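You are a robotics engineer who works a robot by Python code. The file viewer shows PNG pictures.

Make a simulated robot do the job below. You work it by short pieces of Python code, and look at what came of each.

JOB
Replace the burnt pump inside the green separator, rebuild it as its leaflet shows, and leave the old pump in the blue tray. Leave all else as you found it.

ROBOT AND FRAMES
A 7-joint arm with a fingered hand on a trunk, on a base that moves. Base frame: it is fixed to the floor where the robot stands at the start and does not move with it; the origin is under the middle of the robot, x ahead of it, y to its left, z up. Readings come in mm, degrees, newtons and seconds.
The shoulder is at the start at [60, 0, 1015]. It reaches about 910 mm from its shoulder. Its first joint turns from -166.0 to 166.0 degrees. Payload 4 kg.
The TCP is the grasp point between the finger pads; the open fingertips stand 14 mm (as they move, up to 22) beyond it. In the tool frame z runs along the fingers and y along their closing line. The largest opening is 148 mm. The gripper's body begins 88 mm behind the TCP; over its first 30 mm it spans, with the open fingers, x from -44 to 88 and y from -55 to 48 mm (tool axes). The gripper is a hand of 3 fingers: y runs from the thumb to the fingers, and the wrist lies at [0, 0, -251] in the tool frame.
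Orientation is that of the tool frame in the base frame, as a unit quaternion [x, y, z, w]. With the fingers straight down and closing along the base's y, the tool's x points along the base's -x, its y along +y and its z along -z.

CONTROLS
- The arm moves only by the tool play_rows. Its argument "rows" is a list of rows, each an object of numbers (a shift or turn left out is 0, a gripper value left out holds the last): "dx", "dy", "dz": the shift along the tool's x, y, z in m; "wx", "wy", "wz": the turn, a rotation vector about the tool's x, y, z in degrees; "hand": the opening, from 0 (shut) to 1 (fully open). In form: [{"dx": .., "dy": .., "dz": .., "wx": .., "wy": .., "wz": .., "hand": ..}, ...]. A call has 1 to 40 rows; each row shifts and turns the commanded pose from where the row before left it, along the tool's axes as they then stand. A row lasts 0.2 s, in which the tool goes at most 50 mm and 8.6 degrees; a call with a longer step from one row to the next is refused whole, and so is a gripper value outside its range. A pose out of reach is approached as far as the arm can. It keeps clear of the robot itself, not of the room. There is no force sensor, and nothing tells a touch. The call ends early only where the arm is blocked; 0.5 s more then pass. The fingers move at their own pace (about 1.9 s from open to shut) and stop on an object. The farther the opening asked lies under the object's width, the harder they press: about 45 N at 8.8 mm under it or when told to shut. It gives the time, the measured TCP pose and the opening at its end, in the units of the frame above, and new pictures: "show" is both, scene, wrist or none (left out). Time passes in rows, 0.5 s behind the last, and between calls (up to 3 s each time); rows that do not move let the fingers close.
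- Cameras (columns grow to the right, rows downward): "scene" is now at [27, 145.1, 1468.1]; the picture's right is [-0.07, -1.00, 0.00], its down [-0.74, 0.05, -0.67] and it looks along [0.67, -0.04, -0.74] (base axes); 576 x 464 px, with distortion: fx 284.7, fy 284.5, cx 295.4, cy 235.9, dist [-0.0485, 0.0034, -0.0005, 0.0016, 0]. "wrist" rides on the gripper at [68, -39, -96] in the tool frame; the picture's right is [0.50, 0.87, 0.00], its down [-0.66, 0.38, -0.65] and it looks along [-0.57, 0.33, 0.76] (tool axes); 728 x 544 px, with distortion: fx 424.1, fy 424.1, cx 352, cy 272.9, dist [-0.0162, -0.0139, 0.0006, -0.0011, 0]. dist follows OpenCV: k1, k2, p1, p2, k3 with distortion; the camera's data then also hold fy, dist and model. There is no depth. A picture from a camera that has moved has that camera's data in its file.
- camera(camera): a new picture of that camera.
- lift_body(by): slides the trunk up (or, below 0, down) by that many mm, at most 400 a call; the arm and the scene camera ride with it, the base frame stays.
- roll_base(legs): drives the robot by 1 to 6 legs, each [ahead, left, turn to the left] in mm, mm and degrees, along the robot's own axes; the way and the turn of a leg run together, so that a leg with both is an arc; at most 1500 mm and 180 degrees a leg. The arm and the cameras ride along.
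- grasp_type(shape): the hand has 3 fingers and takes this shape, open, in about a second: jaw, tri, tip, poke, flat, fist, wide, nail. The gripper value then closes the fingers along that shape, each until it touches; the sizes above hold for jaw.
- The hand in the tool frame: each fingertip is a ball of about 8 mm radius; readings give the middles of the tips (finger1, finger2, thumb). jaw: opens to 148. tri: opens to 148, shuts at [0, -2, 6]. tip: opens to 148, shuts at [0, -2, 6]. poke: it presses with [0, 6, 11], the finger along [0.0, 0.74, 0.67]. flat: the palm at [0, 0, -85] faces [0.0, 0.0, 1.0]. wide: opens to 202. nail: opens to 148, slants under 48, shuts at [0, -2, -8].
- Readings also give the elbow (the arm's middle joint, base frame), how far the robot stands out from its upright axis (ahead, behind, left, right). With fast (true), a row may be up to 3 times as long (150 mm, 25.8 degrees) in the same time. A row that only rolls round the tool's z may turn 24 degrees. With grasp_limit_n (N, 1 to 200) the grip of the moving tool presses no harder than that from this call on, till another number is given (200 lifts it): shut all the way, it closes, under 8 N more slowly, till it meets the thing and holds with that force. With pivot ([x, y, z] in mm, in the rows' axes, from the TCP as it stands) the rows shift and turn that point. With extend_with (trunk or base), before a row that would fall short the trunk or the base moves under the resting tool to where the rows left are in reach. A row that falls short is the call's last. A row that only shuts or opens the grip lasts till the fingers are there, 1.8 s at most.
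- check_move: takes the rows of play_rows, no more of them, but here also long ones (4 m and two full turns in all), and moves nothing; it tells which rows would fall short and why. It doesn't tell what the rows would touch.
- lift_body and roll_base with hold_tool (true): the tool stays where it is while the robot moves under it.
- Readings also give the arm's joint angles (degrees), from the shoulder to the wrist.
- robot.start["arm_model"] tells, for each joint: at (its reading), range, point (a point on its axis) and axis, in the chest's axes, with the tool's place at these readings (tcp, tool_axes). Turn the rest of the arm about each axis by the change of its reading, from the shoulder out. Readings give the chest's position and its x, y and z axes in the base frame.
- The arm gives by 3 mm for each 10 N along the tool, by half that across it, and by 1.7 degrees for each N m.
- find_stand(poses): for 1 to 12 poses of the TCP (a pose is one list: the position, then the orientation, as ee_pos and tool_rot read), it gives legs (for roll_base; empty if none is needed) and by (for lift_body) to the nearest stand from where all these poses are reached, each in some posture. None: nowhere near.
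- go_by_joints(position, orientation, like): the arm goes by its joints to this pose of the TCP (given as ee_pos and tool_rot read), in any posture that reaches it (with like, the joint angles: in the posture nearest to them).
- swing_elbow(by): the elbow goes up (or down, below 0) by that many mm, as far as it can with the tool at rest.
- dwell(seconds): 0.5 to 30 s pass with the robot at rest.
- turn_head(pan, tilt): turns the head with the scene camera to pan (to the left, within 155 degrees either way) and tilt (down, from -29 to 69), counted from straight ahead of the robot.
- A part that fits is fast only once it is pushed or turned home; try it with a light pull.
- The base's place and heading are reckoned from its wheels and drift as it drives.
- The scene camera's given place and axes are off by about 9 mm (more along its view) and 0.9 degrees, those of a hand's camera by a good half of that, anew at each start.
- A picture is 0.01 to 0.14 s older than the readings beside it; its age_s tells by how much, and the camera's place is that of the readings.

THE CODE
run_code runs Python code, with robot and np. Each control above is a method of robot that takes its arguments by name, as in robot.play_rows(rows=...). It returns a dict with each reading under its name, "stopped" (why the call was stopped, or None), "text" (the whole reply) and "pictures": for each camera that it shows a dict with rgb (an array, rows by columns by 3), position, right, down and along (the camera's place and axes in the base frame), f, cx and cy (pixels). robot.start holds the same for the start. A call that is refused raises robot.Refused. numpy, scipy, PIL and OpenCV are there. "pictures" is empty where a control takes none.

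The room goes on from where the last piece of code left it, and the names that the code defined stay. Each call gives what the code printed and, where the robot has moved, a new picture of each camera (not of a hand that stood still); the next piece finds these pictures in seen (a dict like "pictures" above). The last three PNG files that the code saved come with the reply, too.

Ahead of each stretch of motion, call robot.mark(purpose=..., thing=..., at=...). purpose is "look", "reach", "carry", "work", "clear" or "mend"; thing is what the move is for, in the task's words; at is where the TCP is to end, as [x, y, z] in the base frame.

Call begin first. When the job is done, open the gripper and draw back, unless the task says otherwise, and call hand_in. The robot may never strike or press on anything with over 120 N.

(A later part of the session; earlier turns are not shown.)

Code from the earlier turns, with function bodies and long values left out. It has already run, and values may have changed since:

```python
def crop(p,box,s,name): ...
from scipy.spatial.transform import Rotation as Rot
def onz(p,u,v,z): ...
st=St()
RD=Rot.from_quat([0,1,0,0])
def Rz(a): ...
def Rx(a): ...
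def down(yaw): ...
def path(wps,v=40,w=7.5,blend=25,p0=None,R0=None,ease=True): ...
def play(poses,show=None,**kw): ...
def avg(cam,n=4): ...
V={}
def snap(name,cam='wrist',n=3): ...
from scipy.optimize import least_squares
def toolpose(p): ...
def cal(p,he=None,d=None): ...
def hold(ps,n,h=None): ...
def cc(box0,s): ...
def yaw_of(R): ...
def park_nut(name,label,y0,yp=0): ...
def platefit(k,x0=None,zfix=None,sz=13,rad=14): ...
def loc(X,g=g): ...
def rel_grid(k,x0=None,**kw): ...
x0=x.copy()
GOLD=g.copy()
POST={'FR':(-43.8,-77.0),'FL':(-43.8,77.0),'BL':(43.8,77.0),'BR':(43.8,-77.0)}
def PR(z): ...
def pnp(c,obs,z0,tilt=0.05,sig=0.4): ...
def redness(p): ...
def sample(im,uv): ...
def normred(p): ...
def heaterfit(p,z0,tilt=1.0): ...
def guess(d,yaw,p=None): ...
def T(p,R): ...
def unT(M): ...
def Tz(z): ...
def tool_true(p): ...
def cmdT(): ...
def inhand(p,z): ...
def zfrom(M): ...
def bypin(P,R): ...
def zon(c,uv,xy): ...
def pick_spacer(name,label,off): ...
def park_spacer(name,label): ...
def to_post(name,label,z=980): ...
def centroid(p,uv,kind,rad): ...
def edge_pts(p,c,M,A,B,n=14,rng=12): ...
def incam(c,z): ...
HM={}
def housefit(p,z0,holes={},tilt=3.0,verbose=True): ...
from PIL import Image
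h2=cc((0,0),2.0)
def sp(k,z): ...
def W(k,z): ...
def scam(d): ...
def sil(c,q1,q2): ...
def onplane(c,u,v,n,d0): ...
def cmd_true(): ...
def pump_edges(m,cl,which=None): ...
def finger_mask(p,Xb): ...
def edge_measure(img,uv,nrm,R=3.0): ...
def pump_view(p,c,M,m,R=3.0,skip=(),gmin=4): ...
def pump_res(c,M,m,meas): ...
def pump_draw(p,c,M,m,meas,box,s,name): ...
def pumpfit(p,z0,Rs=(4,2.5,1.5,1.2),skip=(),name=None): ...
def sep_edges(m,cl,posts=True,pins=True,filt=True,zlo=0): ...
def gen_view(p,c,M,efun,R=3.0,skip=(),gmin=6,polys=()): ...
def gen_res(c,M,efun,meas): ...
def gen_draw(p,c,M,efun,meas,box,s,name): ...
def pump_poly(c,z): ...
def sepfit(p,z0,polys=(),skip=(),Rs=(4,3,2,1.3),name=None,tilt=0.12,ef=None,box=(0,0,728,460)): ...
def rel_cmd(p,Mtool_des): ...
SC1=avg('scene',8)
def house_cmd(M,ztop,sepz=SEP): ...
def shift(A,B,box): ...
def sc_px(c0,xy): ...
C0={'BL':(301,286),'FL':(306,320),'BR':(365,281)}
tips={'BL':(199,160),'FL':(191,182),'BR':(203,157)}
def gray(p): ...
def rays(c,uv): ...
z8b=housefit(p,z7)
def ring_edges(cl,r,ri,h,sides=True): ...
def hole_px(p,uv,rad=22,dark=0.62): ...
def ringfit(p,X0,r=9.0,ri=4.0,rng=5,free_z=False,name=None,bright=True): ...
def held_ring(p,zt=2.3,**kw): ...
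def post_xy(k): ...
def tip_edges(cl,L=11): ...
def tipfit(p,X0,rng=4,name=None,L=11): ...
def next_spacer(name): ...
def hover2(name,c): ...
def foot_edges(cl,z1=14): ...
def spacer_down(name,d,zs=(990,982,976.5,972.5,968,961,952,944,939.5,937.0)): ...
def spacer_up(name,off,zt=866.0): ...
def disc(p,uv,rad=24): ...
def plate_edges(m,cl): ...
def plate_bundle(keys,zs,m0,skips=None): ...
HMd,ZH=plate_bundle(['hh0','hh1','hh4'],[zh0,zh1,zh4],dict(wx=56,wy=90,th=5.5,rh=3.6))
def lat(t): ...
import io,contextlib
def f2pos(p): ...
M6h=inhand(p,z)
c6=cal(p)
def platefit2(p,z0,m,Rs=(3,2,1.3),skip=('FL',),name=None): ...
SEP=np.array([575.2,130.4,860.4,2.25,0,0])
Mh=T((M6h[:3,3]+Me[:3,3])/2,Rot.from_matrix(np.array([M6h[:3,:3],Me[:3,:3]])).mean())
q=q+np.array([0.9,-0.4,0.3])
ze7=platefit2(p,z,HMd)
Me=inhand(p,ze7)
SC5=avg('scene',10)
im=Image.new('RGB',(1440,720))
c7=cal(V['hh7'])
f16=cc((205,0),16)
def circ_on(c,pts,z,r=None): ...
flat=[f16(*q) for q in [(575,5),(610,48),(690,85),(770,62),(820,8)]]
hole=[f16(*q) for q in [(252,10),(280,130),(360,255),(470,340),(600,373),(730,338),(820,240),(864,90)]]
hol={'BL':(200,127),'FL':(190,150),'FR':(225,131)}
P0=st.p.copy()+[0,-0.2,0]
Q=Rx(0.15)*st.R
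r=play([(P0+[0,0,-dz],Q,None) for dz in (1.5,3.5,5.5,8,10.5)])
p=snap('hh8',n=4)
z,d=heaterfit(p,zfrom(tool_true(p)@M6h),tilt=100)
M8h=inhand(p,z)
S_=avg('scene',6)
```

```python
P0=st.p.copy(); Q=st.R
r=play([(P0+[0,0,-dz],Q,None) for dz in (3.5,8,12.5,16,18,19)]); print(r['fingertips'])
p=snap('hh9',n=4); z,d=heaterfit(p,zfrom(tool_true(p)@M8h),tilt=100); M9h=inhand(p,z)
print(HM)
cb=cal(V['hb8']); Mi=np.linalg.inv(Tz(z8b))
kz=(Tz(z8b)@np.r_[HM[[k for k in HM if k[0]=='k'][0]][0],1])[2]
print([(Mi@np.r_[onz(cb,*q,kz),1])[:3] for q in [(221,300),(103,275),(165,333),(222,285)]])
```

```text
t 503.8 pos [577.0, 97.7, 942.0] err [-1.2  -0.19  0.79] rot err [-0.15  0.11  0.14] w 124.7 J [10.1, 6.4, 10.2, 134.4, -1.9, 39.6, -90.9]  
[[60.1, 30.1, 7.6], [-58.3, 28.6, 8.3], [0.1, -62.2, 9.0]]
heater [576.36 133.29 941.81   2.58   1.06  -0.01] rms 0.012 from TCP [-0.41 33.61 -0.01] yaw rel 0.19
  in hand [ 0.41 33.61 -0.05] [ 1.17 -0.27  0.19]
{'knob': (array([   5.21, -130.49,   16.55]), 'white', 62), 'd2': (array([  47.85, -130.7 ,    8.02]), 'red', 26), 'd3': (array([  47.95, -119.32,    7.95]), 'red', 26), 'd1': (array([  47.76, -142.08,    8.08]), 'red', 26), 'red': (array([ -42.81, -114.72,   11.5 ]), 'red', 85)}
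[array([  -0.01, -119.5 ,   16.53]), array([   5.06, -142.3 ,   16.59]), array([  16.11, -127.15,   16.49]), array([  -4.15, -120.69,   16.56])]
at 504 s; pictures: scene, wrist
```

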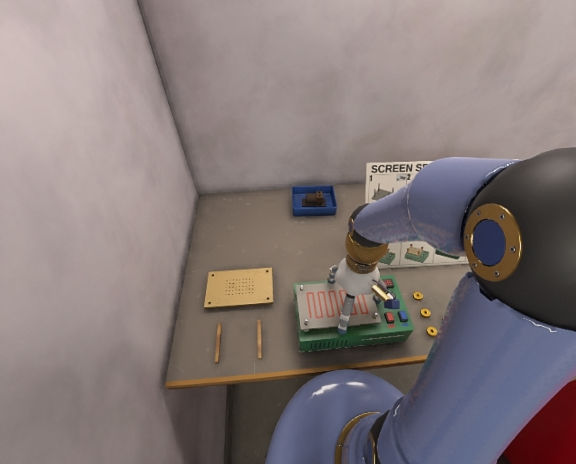

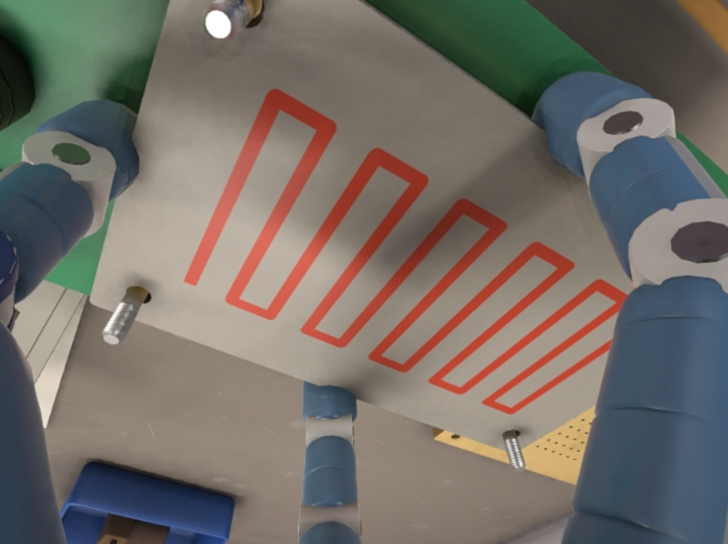

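```python
robot.mark(purpose='clear',thing='heater plate',at=[578,104,985])
r=play(hold([],1,130/202)); print(r['fingertips'])
P0=st.p.copy()
r=play([(P0+[0.3,3,2],st.R,134/202),(P0+[0.3,5,8],st.R,None),(P0+[0.3,6,18],st.R,140/202),(P0+[0.3,6,32],st.R,148/202),(P0+[0.3,6,42],st.R,None)]); print(r['fingertips'])
p=snap('hh10',n=4); z,d=heaterfit(p,np.r_[575.5,131,940,2.4,0,0],tilt=100); ze10=platefit2(p,z,HMd,skip=('FL','FR','BL','BR'))
print('ht5',heaterfit(V['ht5'],np.r_[575.5,129,940,2.4,0,0],tilt=100)[0])
Image.fromarray(p['rgb']).resize((1456,1088),Image.BICUBIC).save('a.png')
```

```text
t 505.1 pos [577.0, 98.1, 941.6] err [-1.2   0.21  0.39] rot err [-0.04  0.23  0.26] w 125.7 J [10.2, 6.4, 10.2, 134.5, -1.7, 39.4, -91.1]  
[[61.9, 30.3, 7.7], [-60.7, 30.0, 7.2], [0.0, -64.4, 9.4]]
t 506.5 pos [577.4, 105.1, 983.3] err [-1.1   1.21  0.09] rot err [-0.15  0.11  0.26] w 148.1 J [9.9, 1.0, 10.6, 131.4, -0.2, 47.7, -91.5]  
[[70.9, 40.0, 5.0], [-71.3, 40.8, 6.4], [0.7, -82.1, 6.0]]
heater [576.92 131.7  939.6    2.5   -0.07   0.07] rms 0.007 from TCP [ -0.15  27.67 -43.12] yaw rel 0.18
plate [575.75 131.28 940.68   2.24  -0.07  -0.31] 72 0.11
heater [574.94 129.59 940.14   2.54  -0.     0.  ] rms 0.0 from TCP [ -0.35  21.45 -26.49] yaw rel 0.17
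ht5 [574.94 129.59 940.14   2.54  -0.     0.  ]
at 507 s; pictures: scene, wrist, a.png
```

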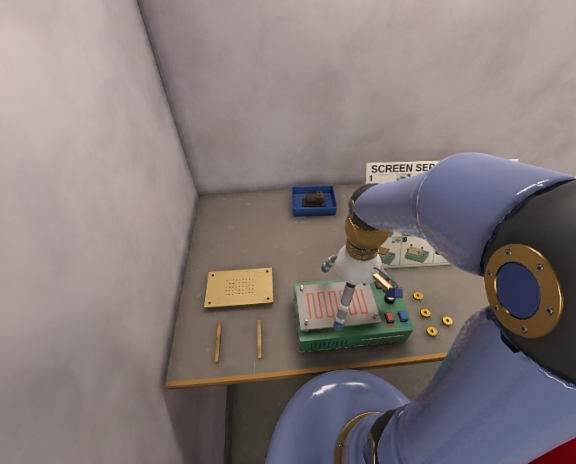

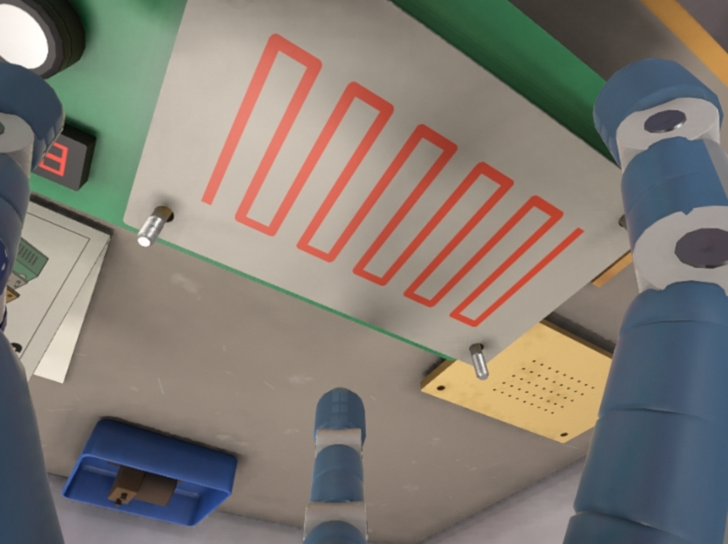

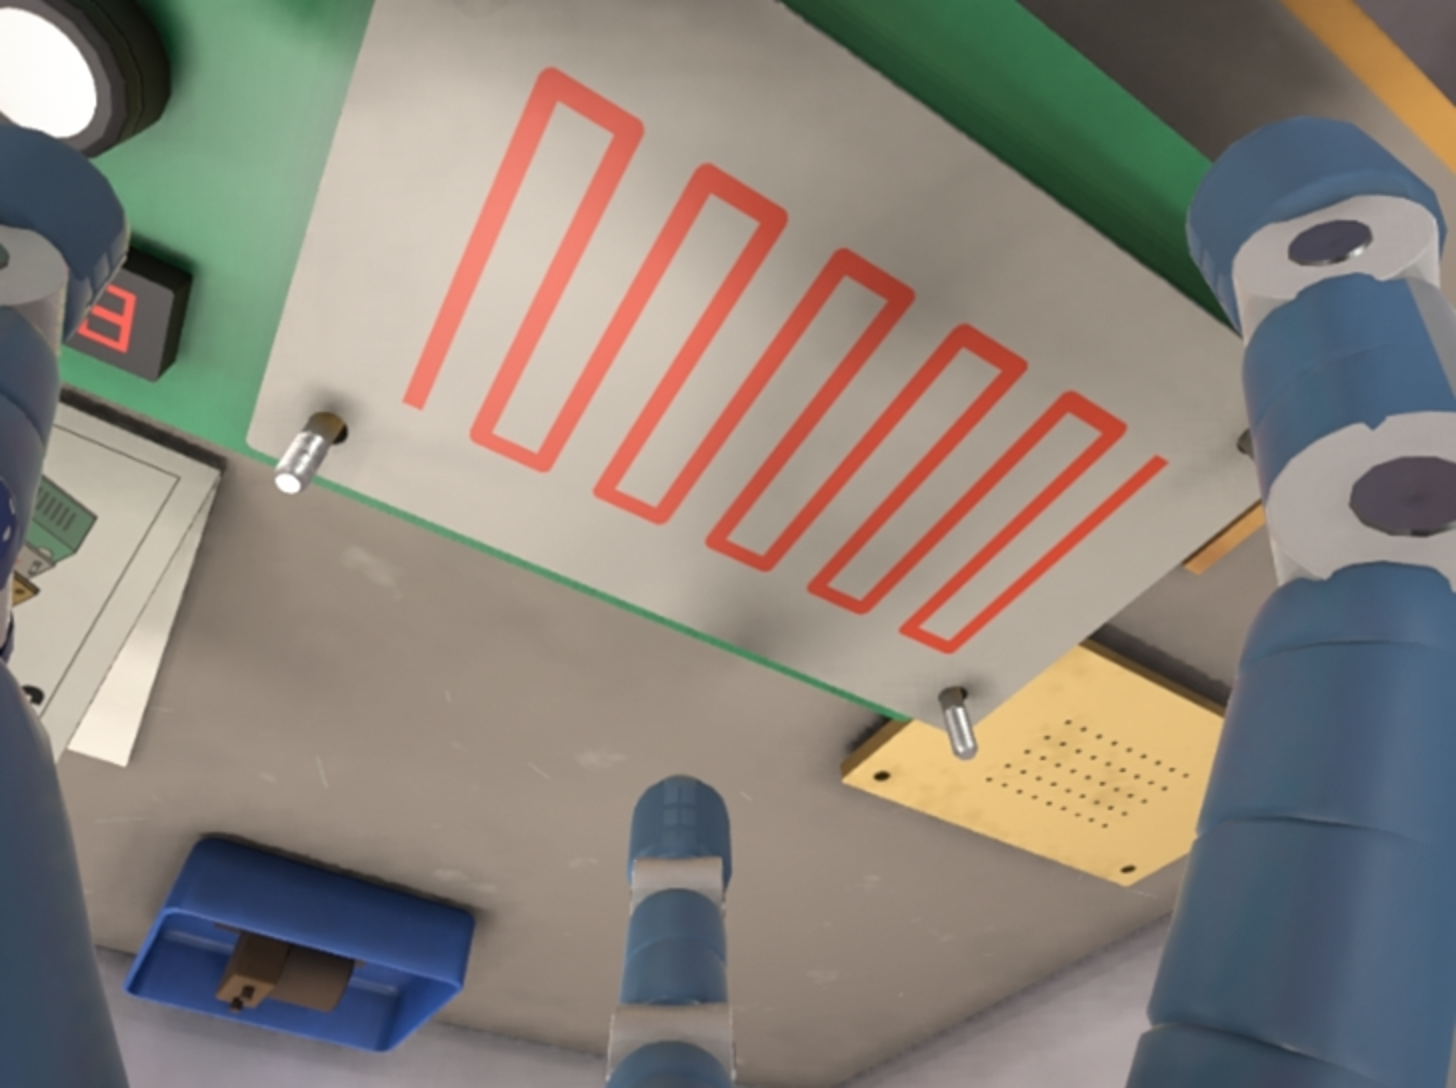

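```python
GY=1.95; gp=np.r_[GOLD[:2]+Rz(GY).apply([0,-23,0])[:2],870.0]
robot.mark(purpose='reach',thing='gold top plate',at=gp.tolist())
P0=st.p.copy()
wps=[([600,160,992],down(2.2),None,30),([gp[0],gp[1],985],down(GY),None,42),([gp[0],gp[1],897],down(GY),None,20)]
r=play(path(wps,blend=30)); print(r['fingertips'])
p=snap('gg0',n=4); x1=x0.copy(); x1[6:10]=GOLD[:4]; g,d,dy=rel_grid('gg0',x1,sz=21,rad=12); zg0=g.copy()
with contextlib.redirect_stdout(io.StringIO()):
    t_,Rt_=toolpose(V['pl6']); x1[6:9]=t_+Rz(2).apply([0,35,-3]); x1[9]=2; g6_,_,_=rel_grid('pl6',x1,sz=21,rad=12)
print(g6_)
GMd,ZG=plate_bundle(['pl6','gg0'],[g6_,zg0],dict(wx=53,wy=87,th=8,rh=3.6)); inhand(p,ZG[1])
```

```text
t 509.6 pos [682.3, 350.1, 898.2] err [-1.89  1.22  1.2 ] rot err [-0.    0.23  0.46] w 148.2 J [-17.5, 36.0, 18.2, 98.7, -14.2, 47.7, -50.2]  
[[70.9, 40.0, 5.0], [-71.3, 40.8, 6.4], [0.7, -82.1, 6.0]]
gg0 off [1.7  0.44] 45
grid [683.39 372.65 867.35   1.8    0.05  -0.01] rms 0.36
  plate centre from TCP (level axes) [  1.35  23.01 -31.46] yaw rel -0.51
[684.82 382.44 885.42   2.03  -2.05   0.21]
{'wx': 55.61, 'wy': 90.04, 'th': 6.46, 'rh': 3.54}
[[ 0.47  0.04 -1.05  0.14  0.12 -0.93]
 [ 0.27  0.17 -0.21  0.    0.02 -0.18]]
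pl6 113 0.17
gg0 124 0.14
  in hand [-1.77 23.16 31.66] [ 0.06 -0.45 -0.5 ]
at 510 s; pictures: scene, wrist, a.png
```

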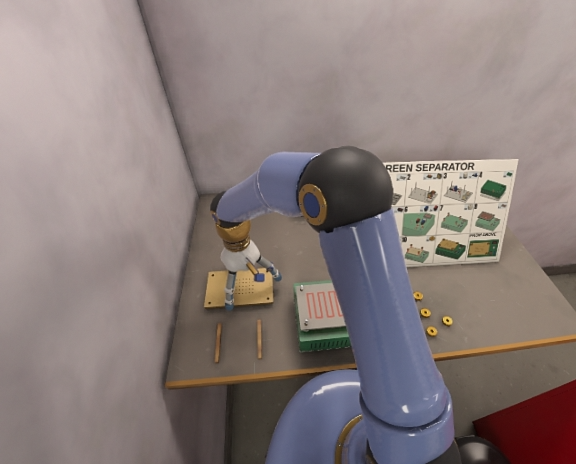

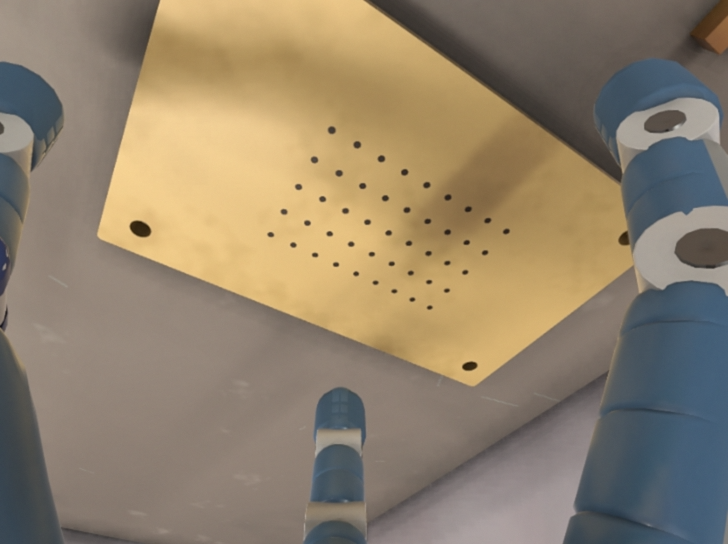

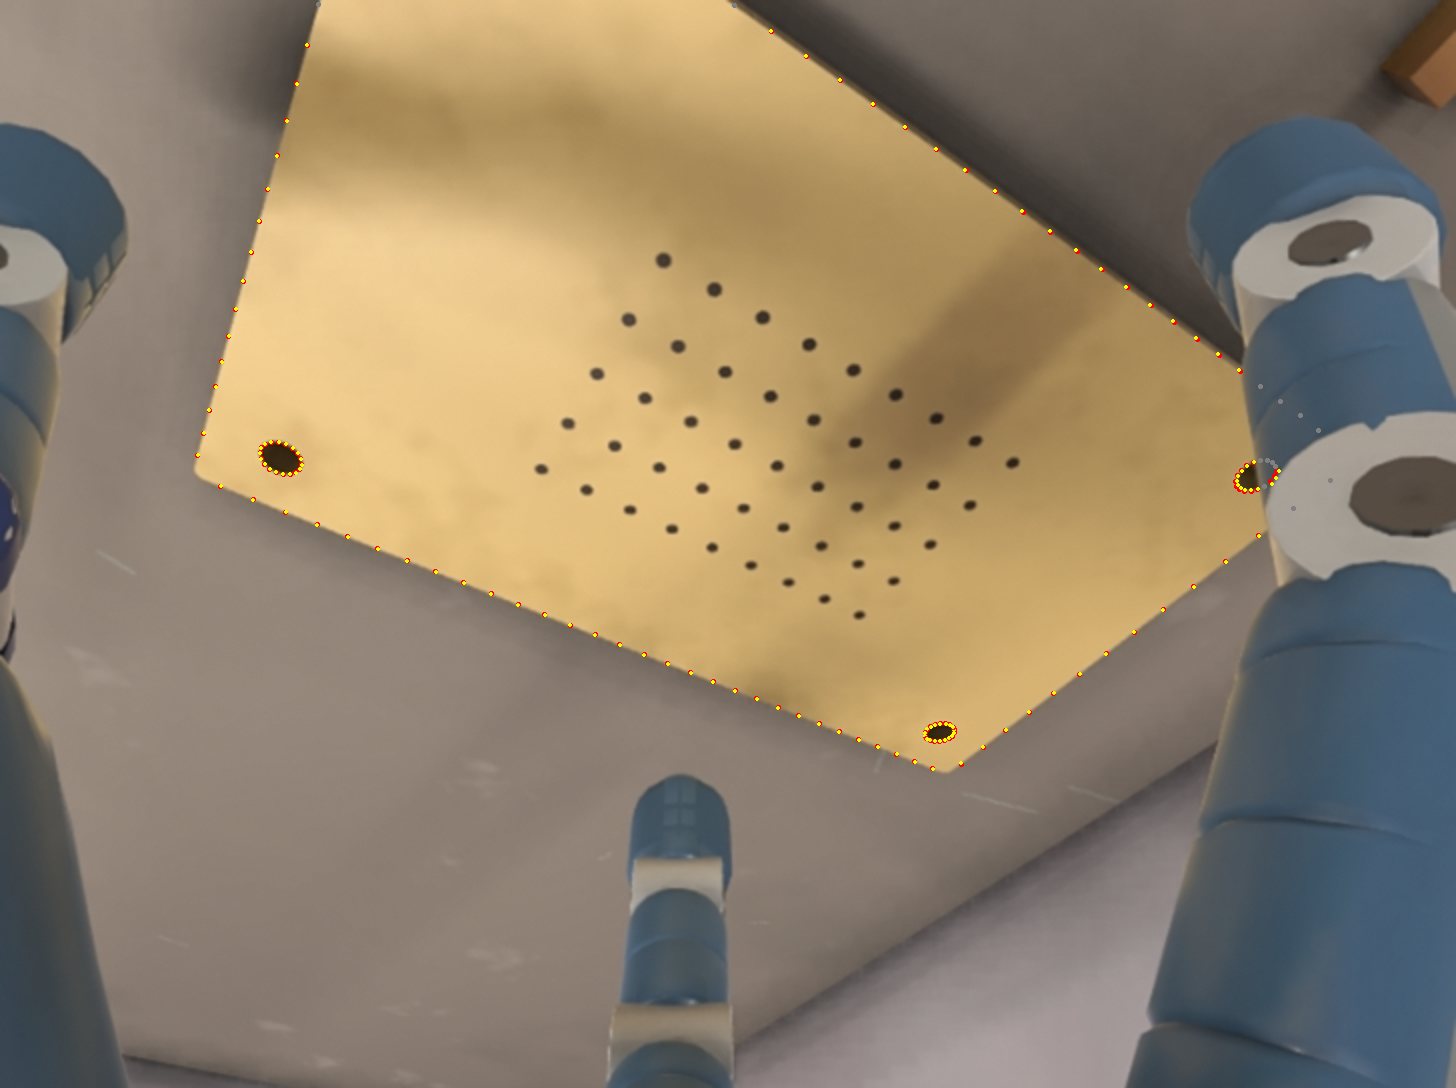

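```python
GY=1.6
gp=np.array([st.p[0]+0.9,st.p[1]+1.8,869.0])
r=play(path([(gp+[0,0,9],down(GY),None,10),(gp,down(GY),None,5)],blend=2)); print(r['fingertips'])
def goldfit(key,z0):
    p=V[key]; z=platefit2(p,z0,GMd,Rs=(6,4,2.5,1.3),name='a.png'); return z,inhand(p,z)
p=snap('gg1',n=4); zg1,Mg1=goldfit('gg1',ZG[1]); x1[6:10]=zg1[:4]; g,d,dy=rel_grid('gg1',x1,sz=21,rad=12)
```

```text
t 511.1 pos [683.7, 352.3, 868.1] err [-1.39  1.62 -0.9 ] rot err [-0.    0.11  0.23] w 148.2 J [-18.6, 39.3, 17.1, 99.0, -15.3, 44.2, -48.7]  
[[70.9, 40.0, 5.0], [-71.3, 40.8, 6.4], [0.7, -82.1, 6.0]]
plate [684.78 372.61 867.67   1.95   0.09  -0.19] 106 0.11
  in hand [-1.   20.66  2.42] [ 0.15 -0.48  0.04]
gg1 off [ 0.74 -0.37] 45
grid [684.31 372.54 868.01   1.91   0.02  -0.  ] rms 0.44
  plate centre from TCP (level axes) [ 0.51 20.6  -2.1 ] yaw rel 0.01
at 511 s; pictures: scene, wrist, a.png
```

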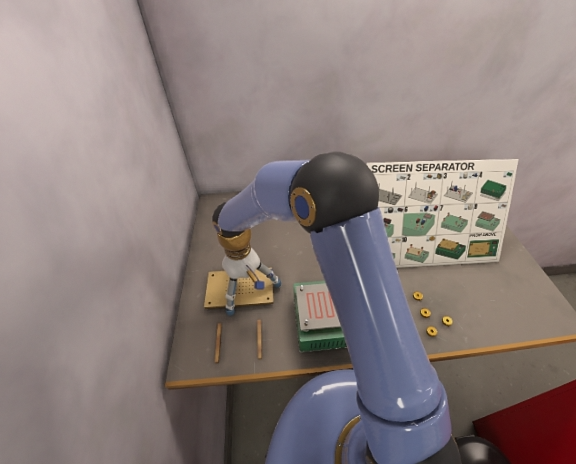

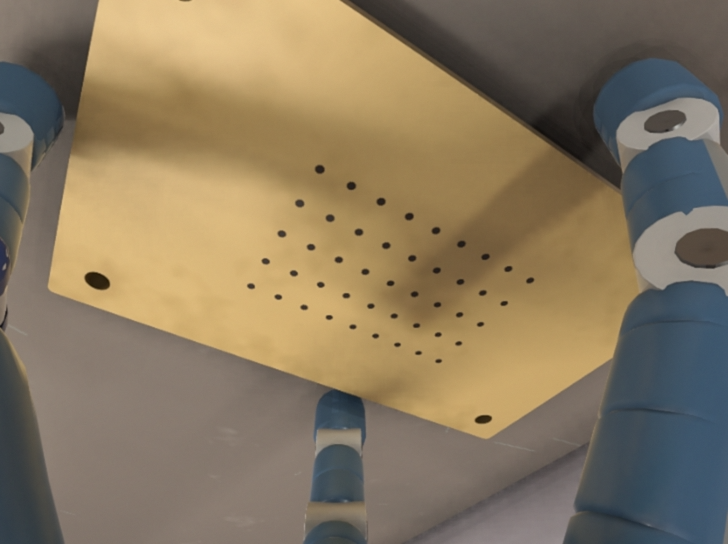

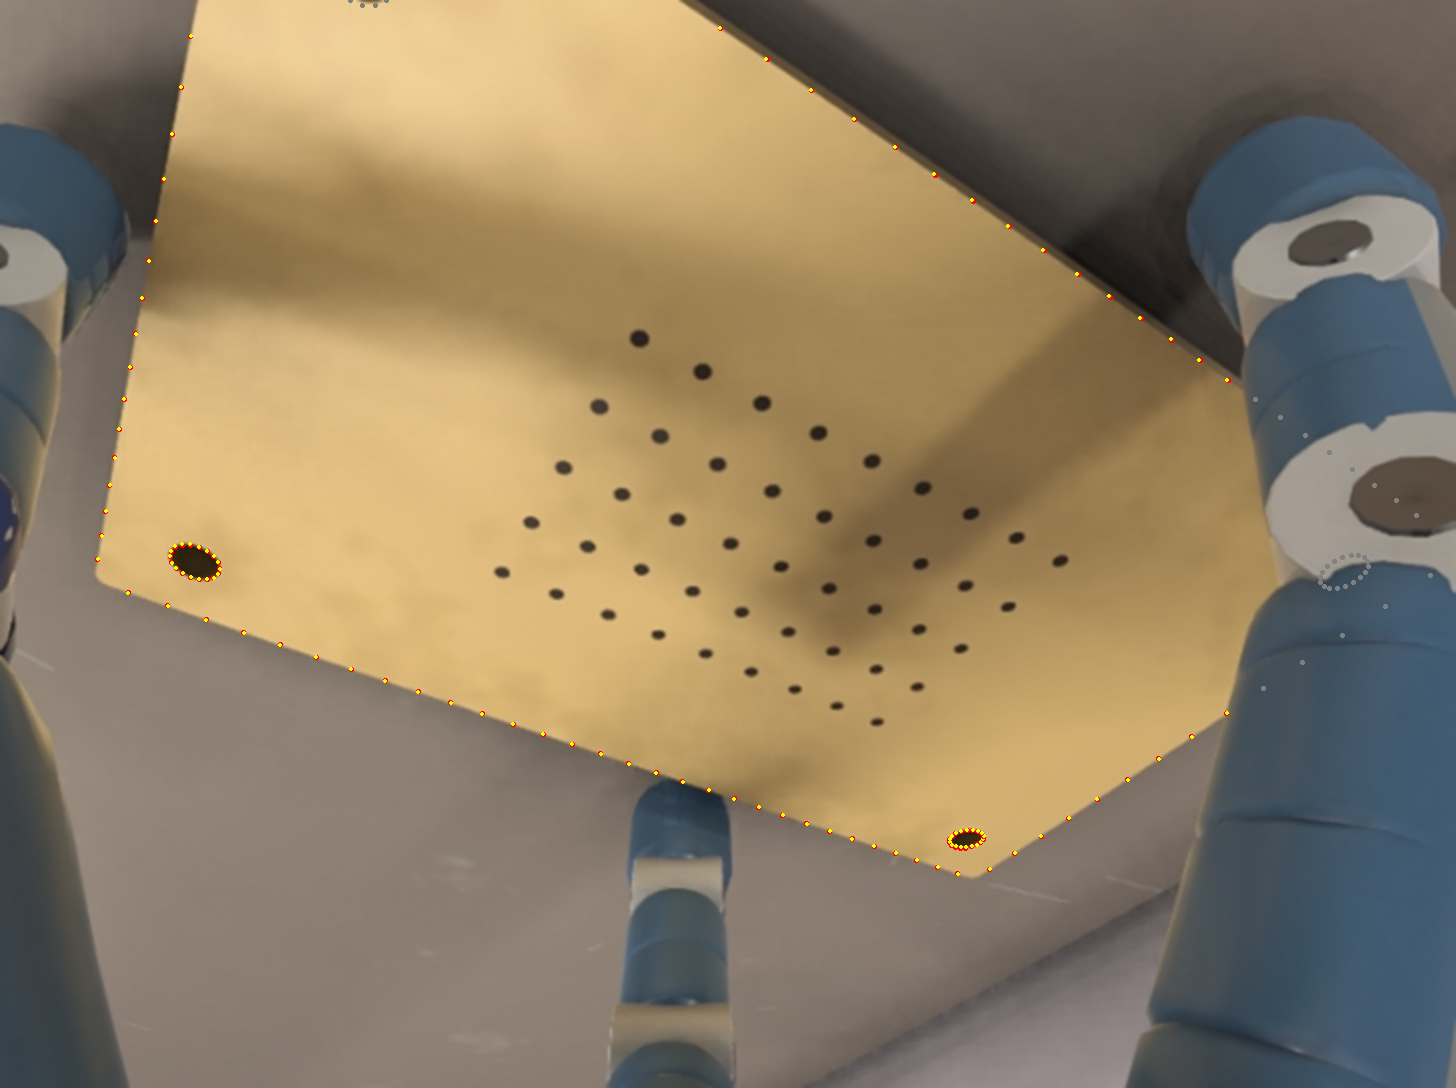

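```python
gp=st.p+[0.5,0,0]
r=play([(gp,down(GY),0.0)],grasp_limit_n=20); print(r['fingertips'])
robot.mark(purpose='carry',thing='gold top plate',at=[578,97,951])
r=play([(gp+[0,-y,zz],down(GY),None) for y,zz in((1,0),(2,0.5),(3,2),(4,5),(5,9),(6,14),(7,19),(7.5,24))]); print(r['fingertips'])
def gridfit(key,z0):
    x1=x0.copy(); x1[6:10]=z0[:4]; g,d,dy=rel_grid(key,x1,sz=21,rad=12); return g,inhand(V[key],g)
p=snap('gg2',n=3); zg2,Mg2=gridfit('gg2',zfrom(tool_true(p)@T([0,30,2.5],RD)))
```

```text
t 512.8 pos [683.0, 351.0, 869.0] err [-2.59  0.32  0.  ] rot err [-0.12  0.11  0.23] w 126.7 J [-18.6, 39.2, 17.0, 99.1, -15.4, 44.2, -48.7]  
[[60.3, 32.2, 7.2], [-62.1, 30.9, 6.9], [-0.2, -69.6, 7.3]]
t 515.6 pos [682.6, 344.3, 893.8] err [-2.99  1.12  0.8 ] rot err [-0.23  0.23  0.35] w 126.7 J [-17.2, 36.1, 17.9, 99.5, -14.4, 46.9, -50.0]  
[[60.2, 34.7, 7.1], [-61.1, 36.0, 7.4], [0.1, -66.9, 8.3]]
gg2 off [-2.66 -2.45] 45
grid [682.46 373.36 890.49   2.4    0.11  -0.04] rms 0.46
  plate centre from TCP (level axes) [-0.24 28.8  -2.86] yaw rel 0.54
  in hand [ 0.23 28.81  2.77] [ 0.29 -0.33  0.54]
at 516 s; pictures: scene, wrist
```

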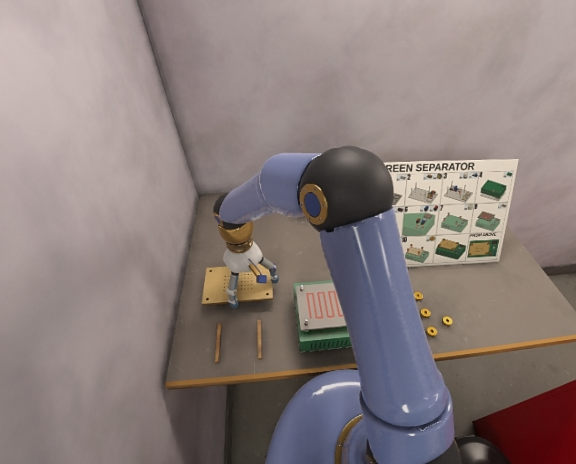

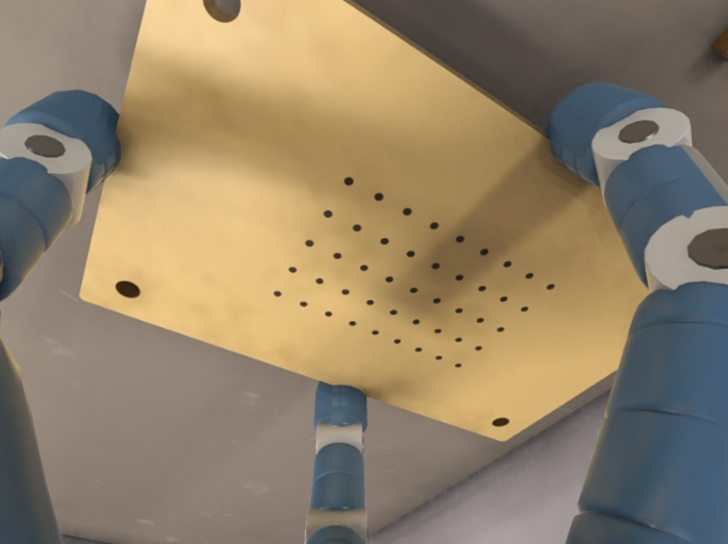

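```python
P0=st.p.copy()
r=play([(P0+[0,-1,8],down(GY),None),(P0+[0,-2,22],down(GY),None),(P0+[0,-3,30],down(GY),None)],grasp_limit_n=24); print(r['fingertips'])
p=snap('gg3',n=3); zg3,Mg3=gridfit('gg3',zfrom(tool_true(p)@Mg2))
for k in ('gg2','gg3'): print(disc(V[k],(46,146))[0],disc(V[k],(638,131))[0],f2pos(V[k]))
```

```text
t 516.7 pos [683.9, 340.3, 924.1] err [-1.69  0.12  1.1 ] rot err [-0.23  0.23  0.35] w 127.2 J [-16.0, 32.9, 18.9, 98.8, -13.2, 50.7, -51.3]  
[[60.2, 34.7, 7.1], [-61.1, 36.0, 7.4], [0.1, -66.9, 8.3]]
gg3 off [1.38 1.06] 45
grid [682.94 370.52 921.27   2.38   0.27  -0.11] rms 0.42
  plate centre from TCP (level axes) [-0.06 29.49 -2.96] yaw rel 0.49
  in hand [ 0.05 29.5   2.84] [ 0.5  -0.3   0.49]
[ 44.92 145.95] [637.48 131.09] 337.85
[ 50.22 146.76] [637.72 133.19] 338.72
at 517 s; pictures: scene, wrist
```

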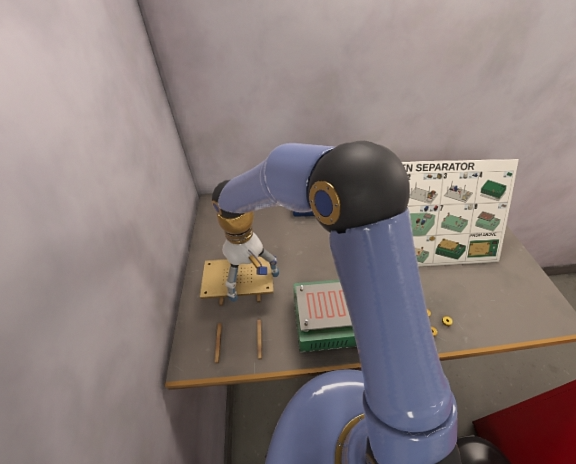

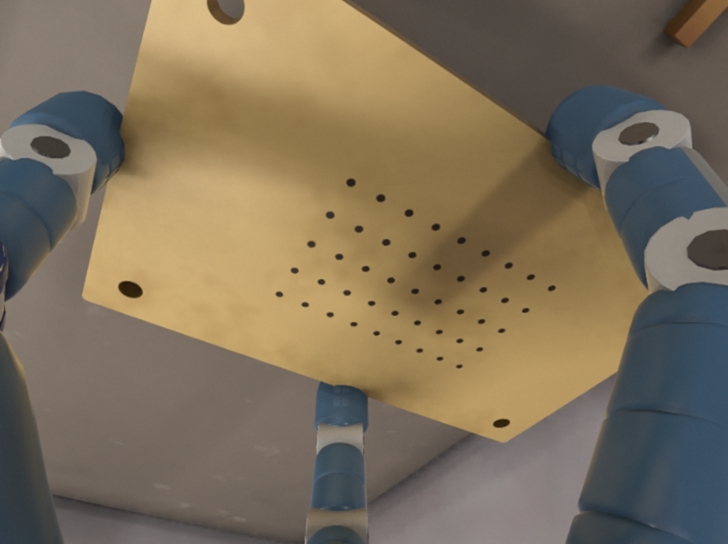

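```python
c10=cal(V['hh10']); print('tips',onz(c10,*h2(289,484),958.4),onz(c10,*h2(966,750),958.4),toolpose(V['hh10'])[0])
GMd,ZG=plate_bundle(['gg0','gg1','gg3'],[zg0,np.r_[684.3,372.5,868,1.9,0,0],zg3],dict(wx=55.7,wy=90,th=0.0,rh=3.55)); Mg=inhand(V['gg3'],ZG[2])
SEP=np.array([575.3,131.0,860.4,2.3,0,0])
q,Q=unT(T([SEP[0],SEP[1],969.7],Rz(SEP[3]))@np.linalg.inv(Mg)); print(q,(Q*RD.inv()).as_rotvec(degrees=True))
q=q+np.array([0.8,-0.5,0.2]); Q=Rot.from_rotvec([-0.3,0,yaw_of(Q)-0.15],degrees=True)*RD
P0=st.p.copy()
wps=[([P0[0],P0[1]-3,990],down(GY),None,20),([q[0]+10,q[1]+25,990],Q,None,30),([q[0],q[1],984],Q,None,12),(q,Q,None,5)]
r=play(path(wps,blend=20)); print(r['fingertips'])
p=snap('gg4',n=6); zg4,Mg4=gridfit('gg4',zfrom(tool_true(p)@Mg3)); ze4=platefit2(p,zfrom(tool_true(p)@Mg),GMd); Mg=inhand(p,ze4)
SC6=avg('scene',10); crop(p,(195,0,265,40),16,'a.png')
im=Image.new('RGB',(1440,1080))
for i,(k,uv) in enumerate({'BL':(301,286),'FL':(306,320),'BR':(365,281),'FR':(375,314)}.items()):
    for j,S__ in enumerate((SC1,SC5,SC6)):
        im.paste(Image.fromarray(S__['rgb']).crop((uv[0]-9,uv[1]-9,uv[0]+9,uv[1]+9)).resize((360,360),Image.BICUBIC),(i*360,j*360))
im.save('b.png')
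for bx in [(285,178,342,222),(290,335,340,356),(385,325,420,350)]: print(shift(SC5,SC6,bx))
```

```text
tips [623.28  55.37 958.4 ] [615.8  207.73 958.4 ] [578.19 104.06 982.72]
{'wx': 55.92, 'wy': 89.94, 'th': 0.7, 'rh': 3.55}
[[ 0.05  0.1  -0.09  0.02  0.01 -0.07]
 [ 0.02  0.47  0.54 -0.25 -0.18  0.57]
 [ 0.12  0.14 -0.1  -0.05 -0.03 -0.03]]
gg0 124 0.07
gg1 115 0.1
gg3 110 0.09
  in hand [-0.08 29.64  2.94] [ 0.47 -0.33  0.44]
[576.2  101.4  972.89] [-0.48  0.32  1.86]
t 520.6 pos [574.9, 101.2, 973.7] err [-2.1   0.3   0.61] rot err [0.07 0.23 0.23] w 126.1 J [11.3, 1.9, 11.7, 132.5, -0.8, 45.9, -90.8]  
[[60.0, 35.9, 7.9], [-61.1, 36.0, 7.4], [1.2, -66.4, 7.6]]
gg4 off [0.77 0.67] 45
grid [574.95 131.3  970.96   2.22  -0.3   -0.08] rms 0.38
  plate centre from TCP (level axes) [ 0.24 30.08 -3.22] yaw rel 0.32
  in hand [-0.25 30.09  3.13] [-0.13 -0.24  0.31]
plate [575.05 131.47 970.99   2.11  -0.38  -0.  ] 106 0.09
  in hand [-0.36 30.25  3.1 ] [-0.2  -0.17  0.21]
[ 0.05 -0.03]
[-0.02  0.1 ]
[0.05 0.01]
at 521 s; pictures: scene, wrist, a.png, b.png
```

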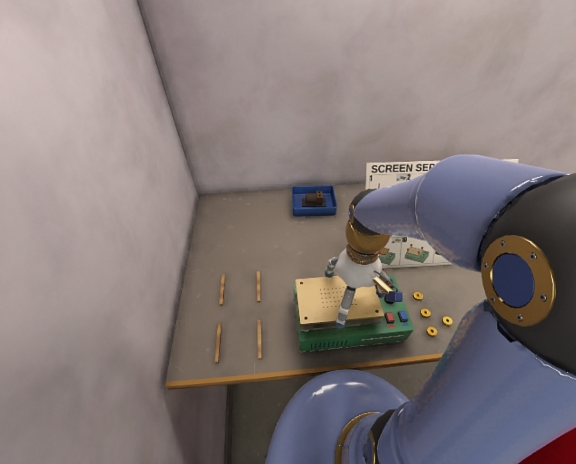

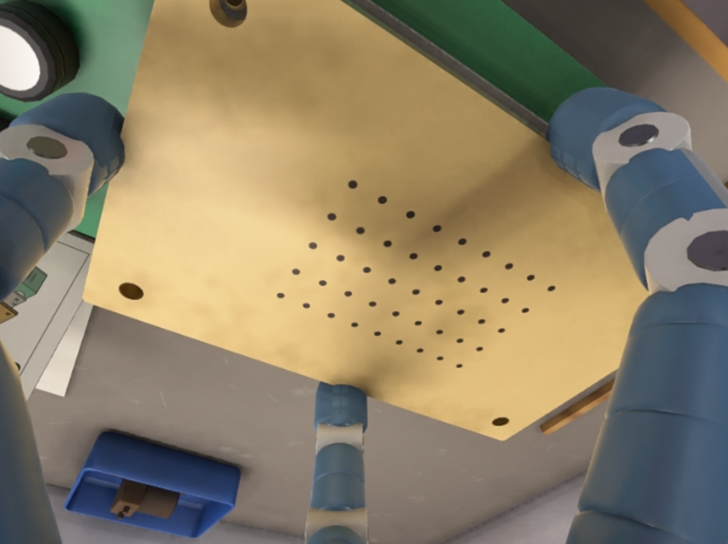

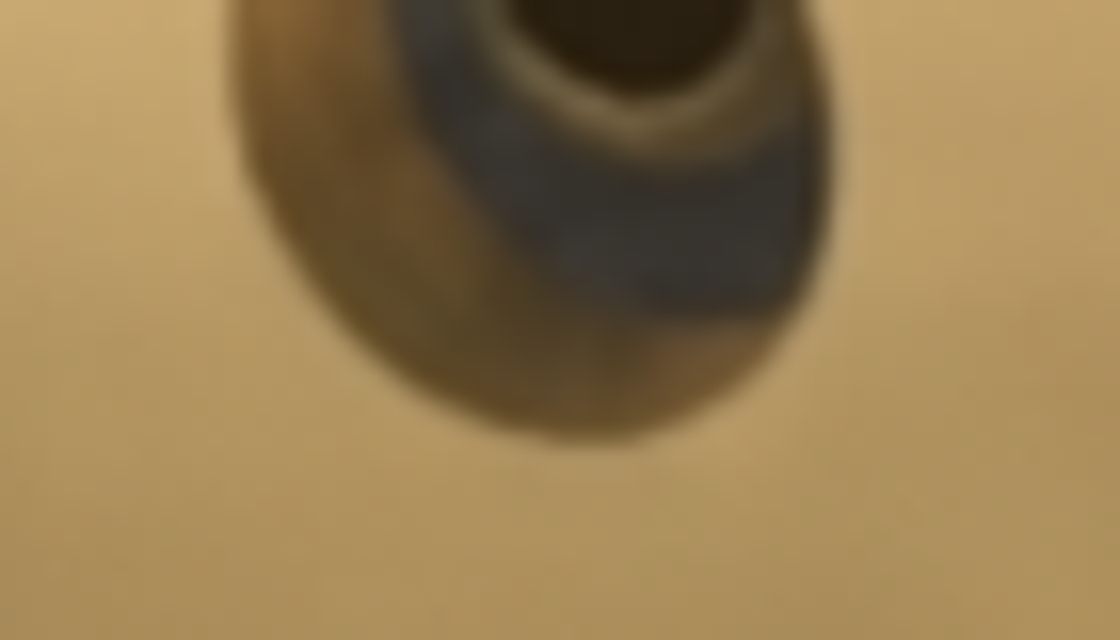

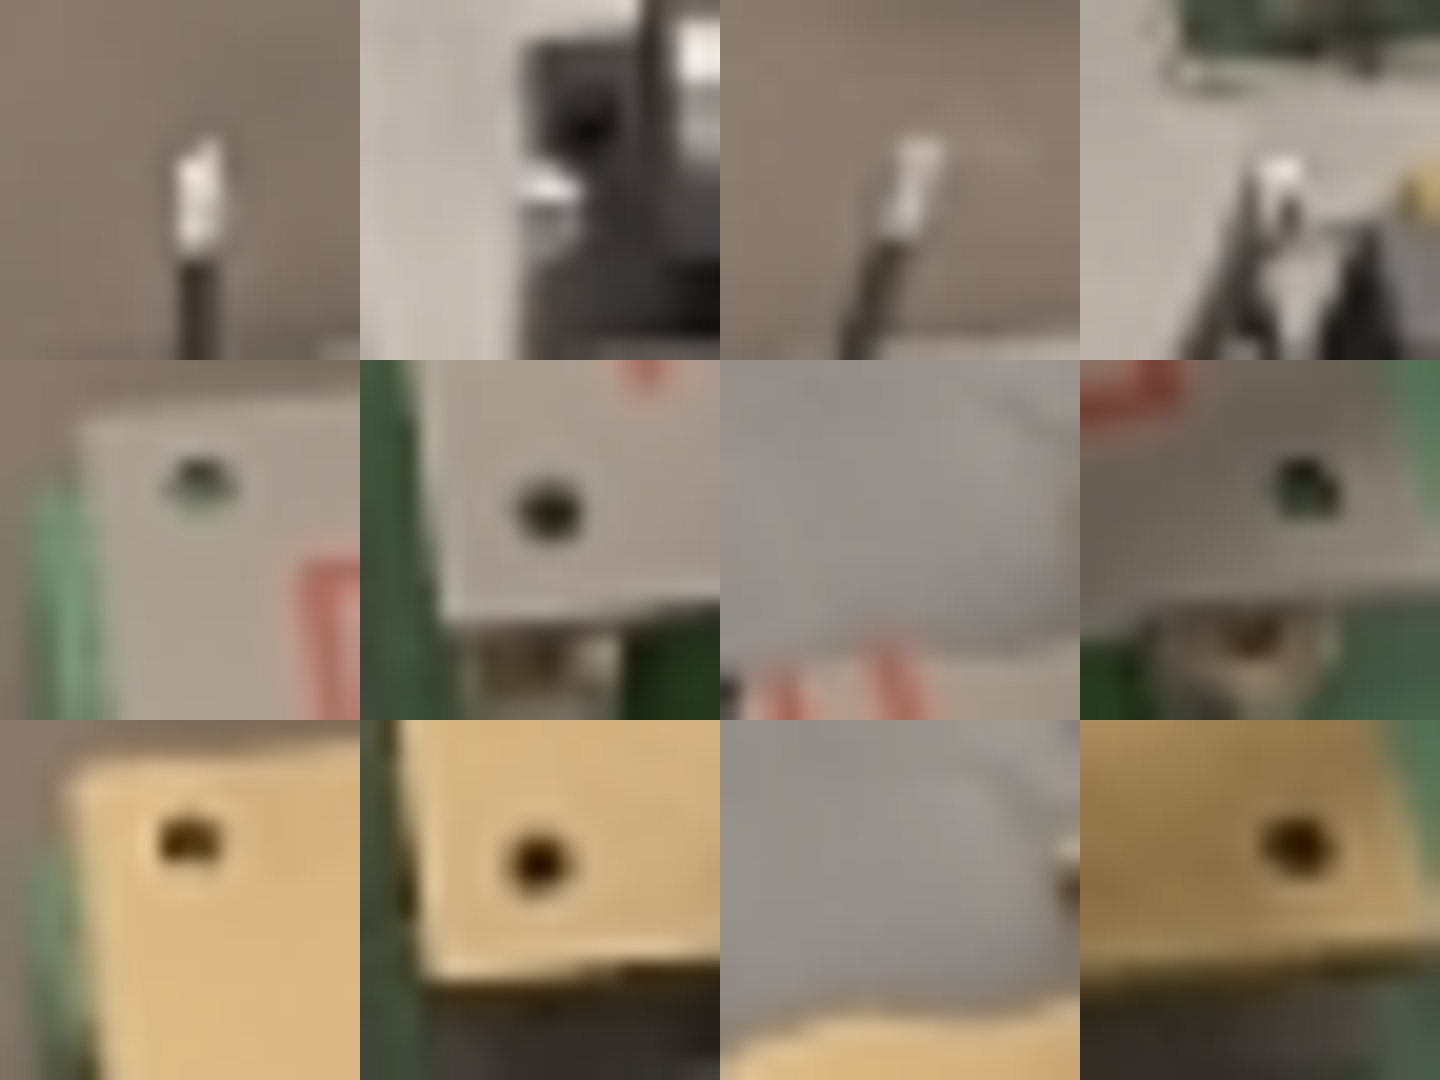

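```python
c4=cal(V['gg4']); f17=cc((195,0),16)
flat=[f17(*q) for q in [(508,5),(545,62),(640,100),(715,68),(752,8)]]
print('tip',circ_on(c4,flat,958.5),circ_on(c4,flat,958.5,1.93))
hole=[f17(*q) for q in [(228,30),(250,180),(340,335),(460,415),(590,446),(720,395),(805,290),(836,160),(806,10)]]
print('hole',circ_on(c4,hole,971.0),{k:(Tz(ze4)@np.r_[POST[k],0,1])[:3] for k in POST})
print('heater then: tip',circ_on(c7,[f16(*q) for q in [(575,5),(610,48),(690,85),(770,62),(820,8)]],958.5,1.93))
hol6={'BL':(190,124),'FL':(179,144),'FR':(218,127)}
for k in hol6:
    a=onz(SC1,*sc_px(C0[k],hol[k]),968.0); b=onz(SC1,*(np.array(sc_px(C0[k],hol6[k]))-[0.05,-0.03]),970.8); print(k,(b-a)[:2])
```

```text
tip (array([534.77,  51.37]), np.float64(1.8187814316438233)) (array([534.64,  51.29]), np.float64(0.07336456383049916))
hole (array([534.11,  52.77]), np.float64(3.696830260148168)) {'FR': array([534.12,  52.91, 971.5 ]), 'FL': array([528.45, 206.8 , 970.48]), 'BL': array([615.99, 210.03, 970.49]), 'BR': array([621.66,  56.14, 971.51])}
heater then: tip (array([533.94,  52.68]), np.float64(0.03655881302691166))
BL [-1.36  1.45]
FL [-0.63  1.43]
FR [-0.9   1.74]
at 521 s; pictures: none, as the robot has not moved
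```

```python
robot.mark(purpose='work',thing='gold top plate',at=[577.5,99.5,951])
P0=st.p.copy()+[0.5,-1.45,0]; Q=Rx(0.35)*Rz(0.1)*st.R
r=play([(P0+[0,0,-1.2],Q,None),(P0+[0,0,-2.8],Q,None)])
p=snap('gg5',n=6); ze5=platefit2(p,zfrom(tool_true(p)@Mg),GMd); Mg=inhand(p,ze5); crop(p,(195,0,265,40),16,'a.png')
```

```text
t 521.5 pos [575.6, 99.9, 971.4] err [-1.9   0.45  1.11] rot err [-0.28  0.23  0.13] w 126.1 J [11.4, 2.2, 11.6, 132.6, -0.9, 45.4, -91.0]  
plate [575.45 129.23 967.78   1.99  -0.38   0.07] 106 0.09
  in hand [-0.36 30.25  3.1 ] [-0.2  -0.18  0.21]
at 522 s; pictures: scene, wrist, a.png
```

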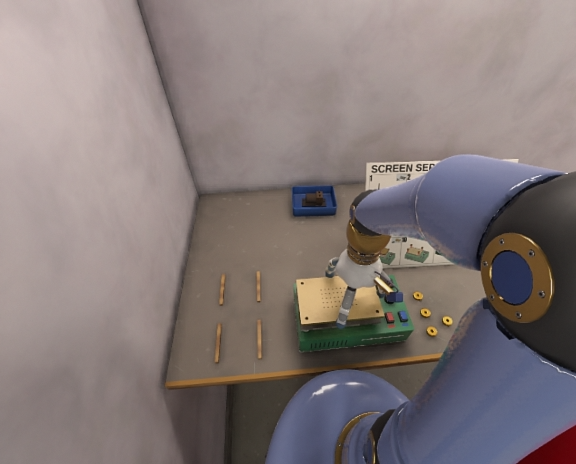

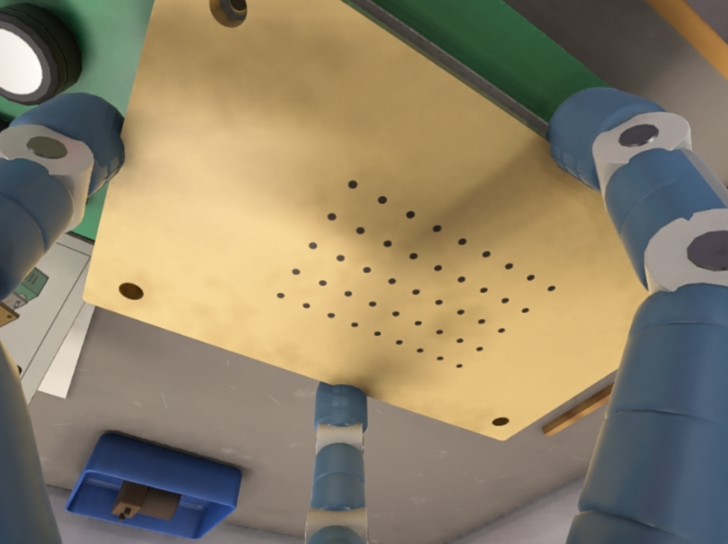

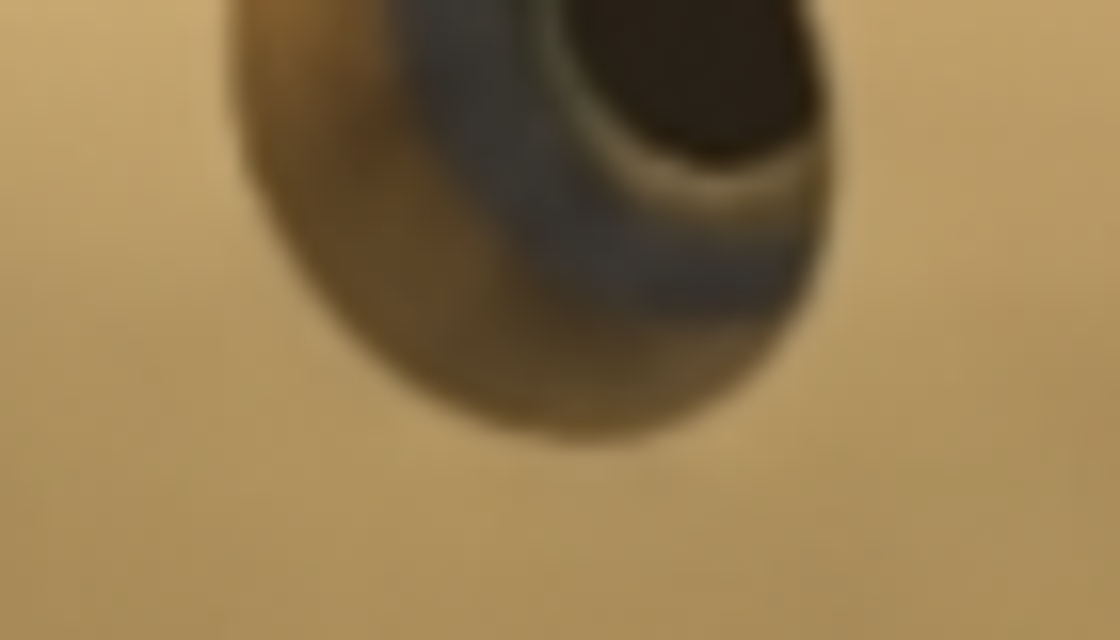

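```python
c5=cal(V['gg5']); t_=circ_on(c5,[f17(*q) for q in [(563,10),(600,95),(660,150),(730,170),(800,140)]],958.2,1.93); h_=circ_on(c5,[f17(*q) for q in [(228,30),(250,180),(340,335),(460,415),(590,446),(720,395),(805,290),(836,160),(806,10)]],968.3)
dd=t_[0]-h_[0]; print(t_,h_,dd)
assert np.linalg.norm(dd)<1.2
P0=st.p.copy()+[dd[0]*0.7,dd[1]*0.7,0]; Q=Rx(0.2)*Rz(0.1)*st.R
r=play([(P0+[0,0,-dz],Q,None) for dz in (1,3,5,7.5,10)]); print(r['fingertips'])
p=snap('gg6',n=4); zg6,Mg6=gridfit('gg6',zfrom(tool_true(p)@Mg4))
S_=avg('scene',6); crop(S_,(270,245,450,365),7,'a.png')
```

```text
(array([534.34,  50.8 ]), np.float64(0.026925638940736407)) (array([534.24,  50.66]), np.float64(3.6795995794806076)) [0.1  0.14]
t 523.0 pos [575.9, 99.8, 962.7] err [-1.68  0.26  2.41] rot err [-0.02  0.24  0.15] w 126.1 J [11.4, 3.5, 11.5, 133.2, -0.8, 43.5, -91.2]  
[[60.0, 35.9, 7.9], [-61.1, 36.0, 7.4], [1.2, -66.4, 7.6]]
gg6 off [ 0.3  -0.11] 45
grid [576.36 129.39 959.5    2.38  -0.    -0.02] rms 0.36
  plate centre from TCP (level axes) [ 0.17 30.17 -3.12] yaw rel 0.39
  in hand [-0.19 30.17  3.18] [-0.13 -0.25  0.39]
at 523 s; pictures: scene, wrist, a.png
```

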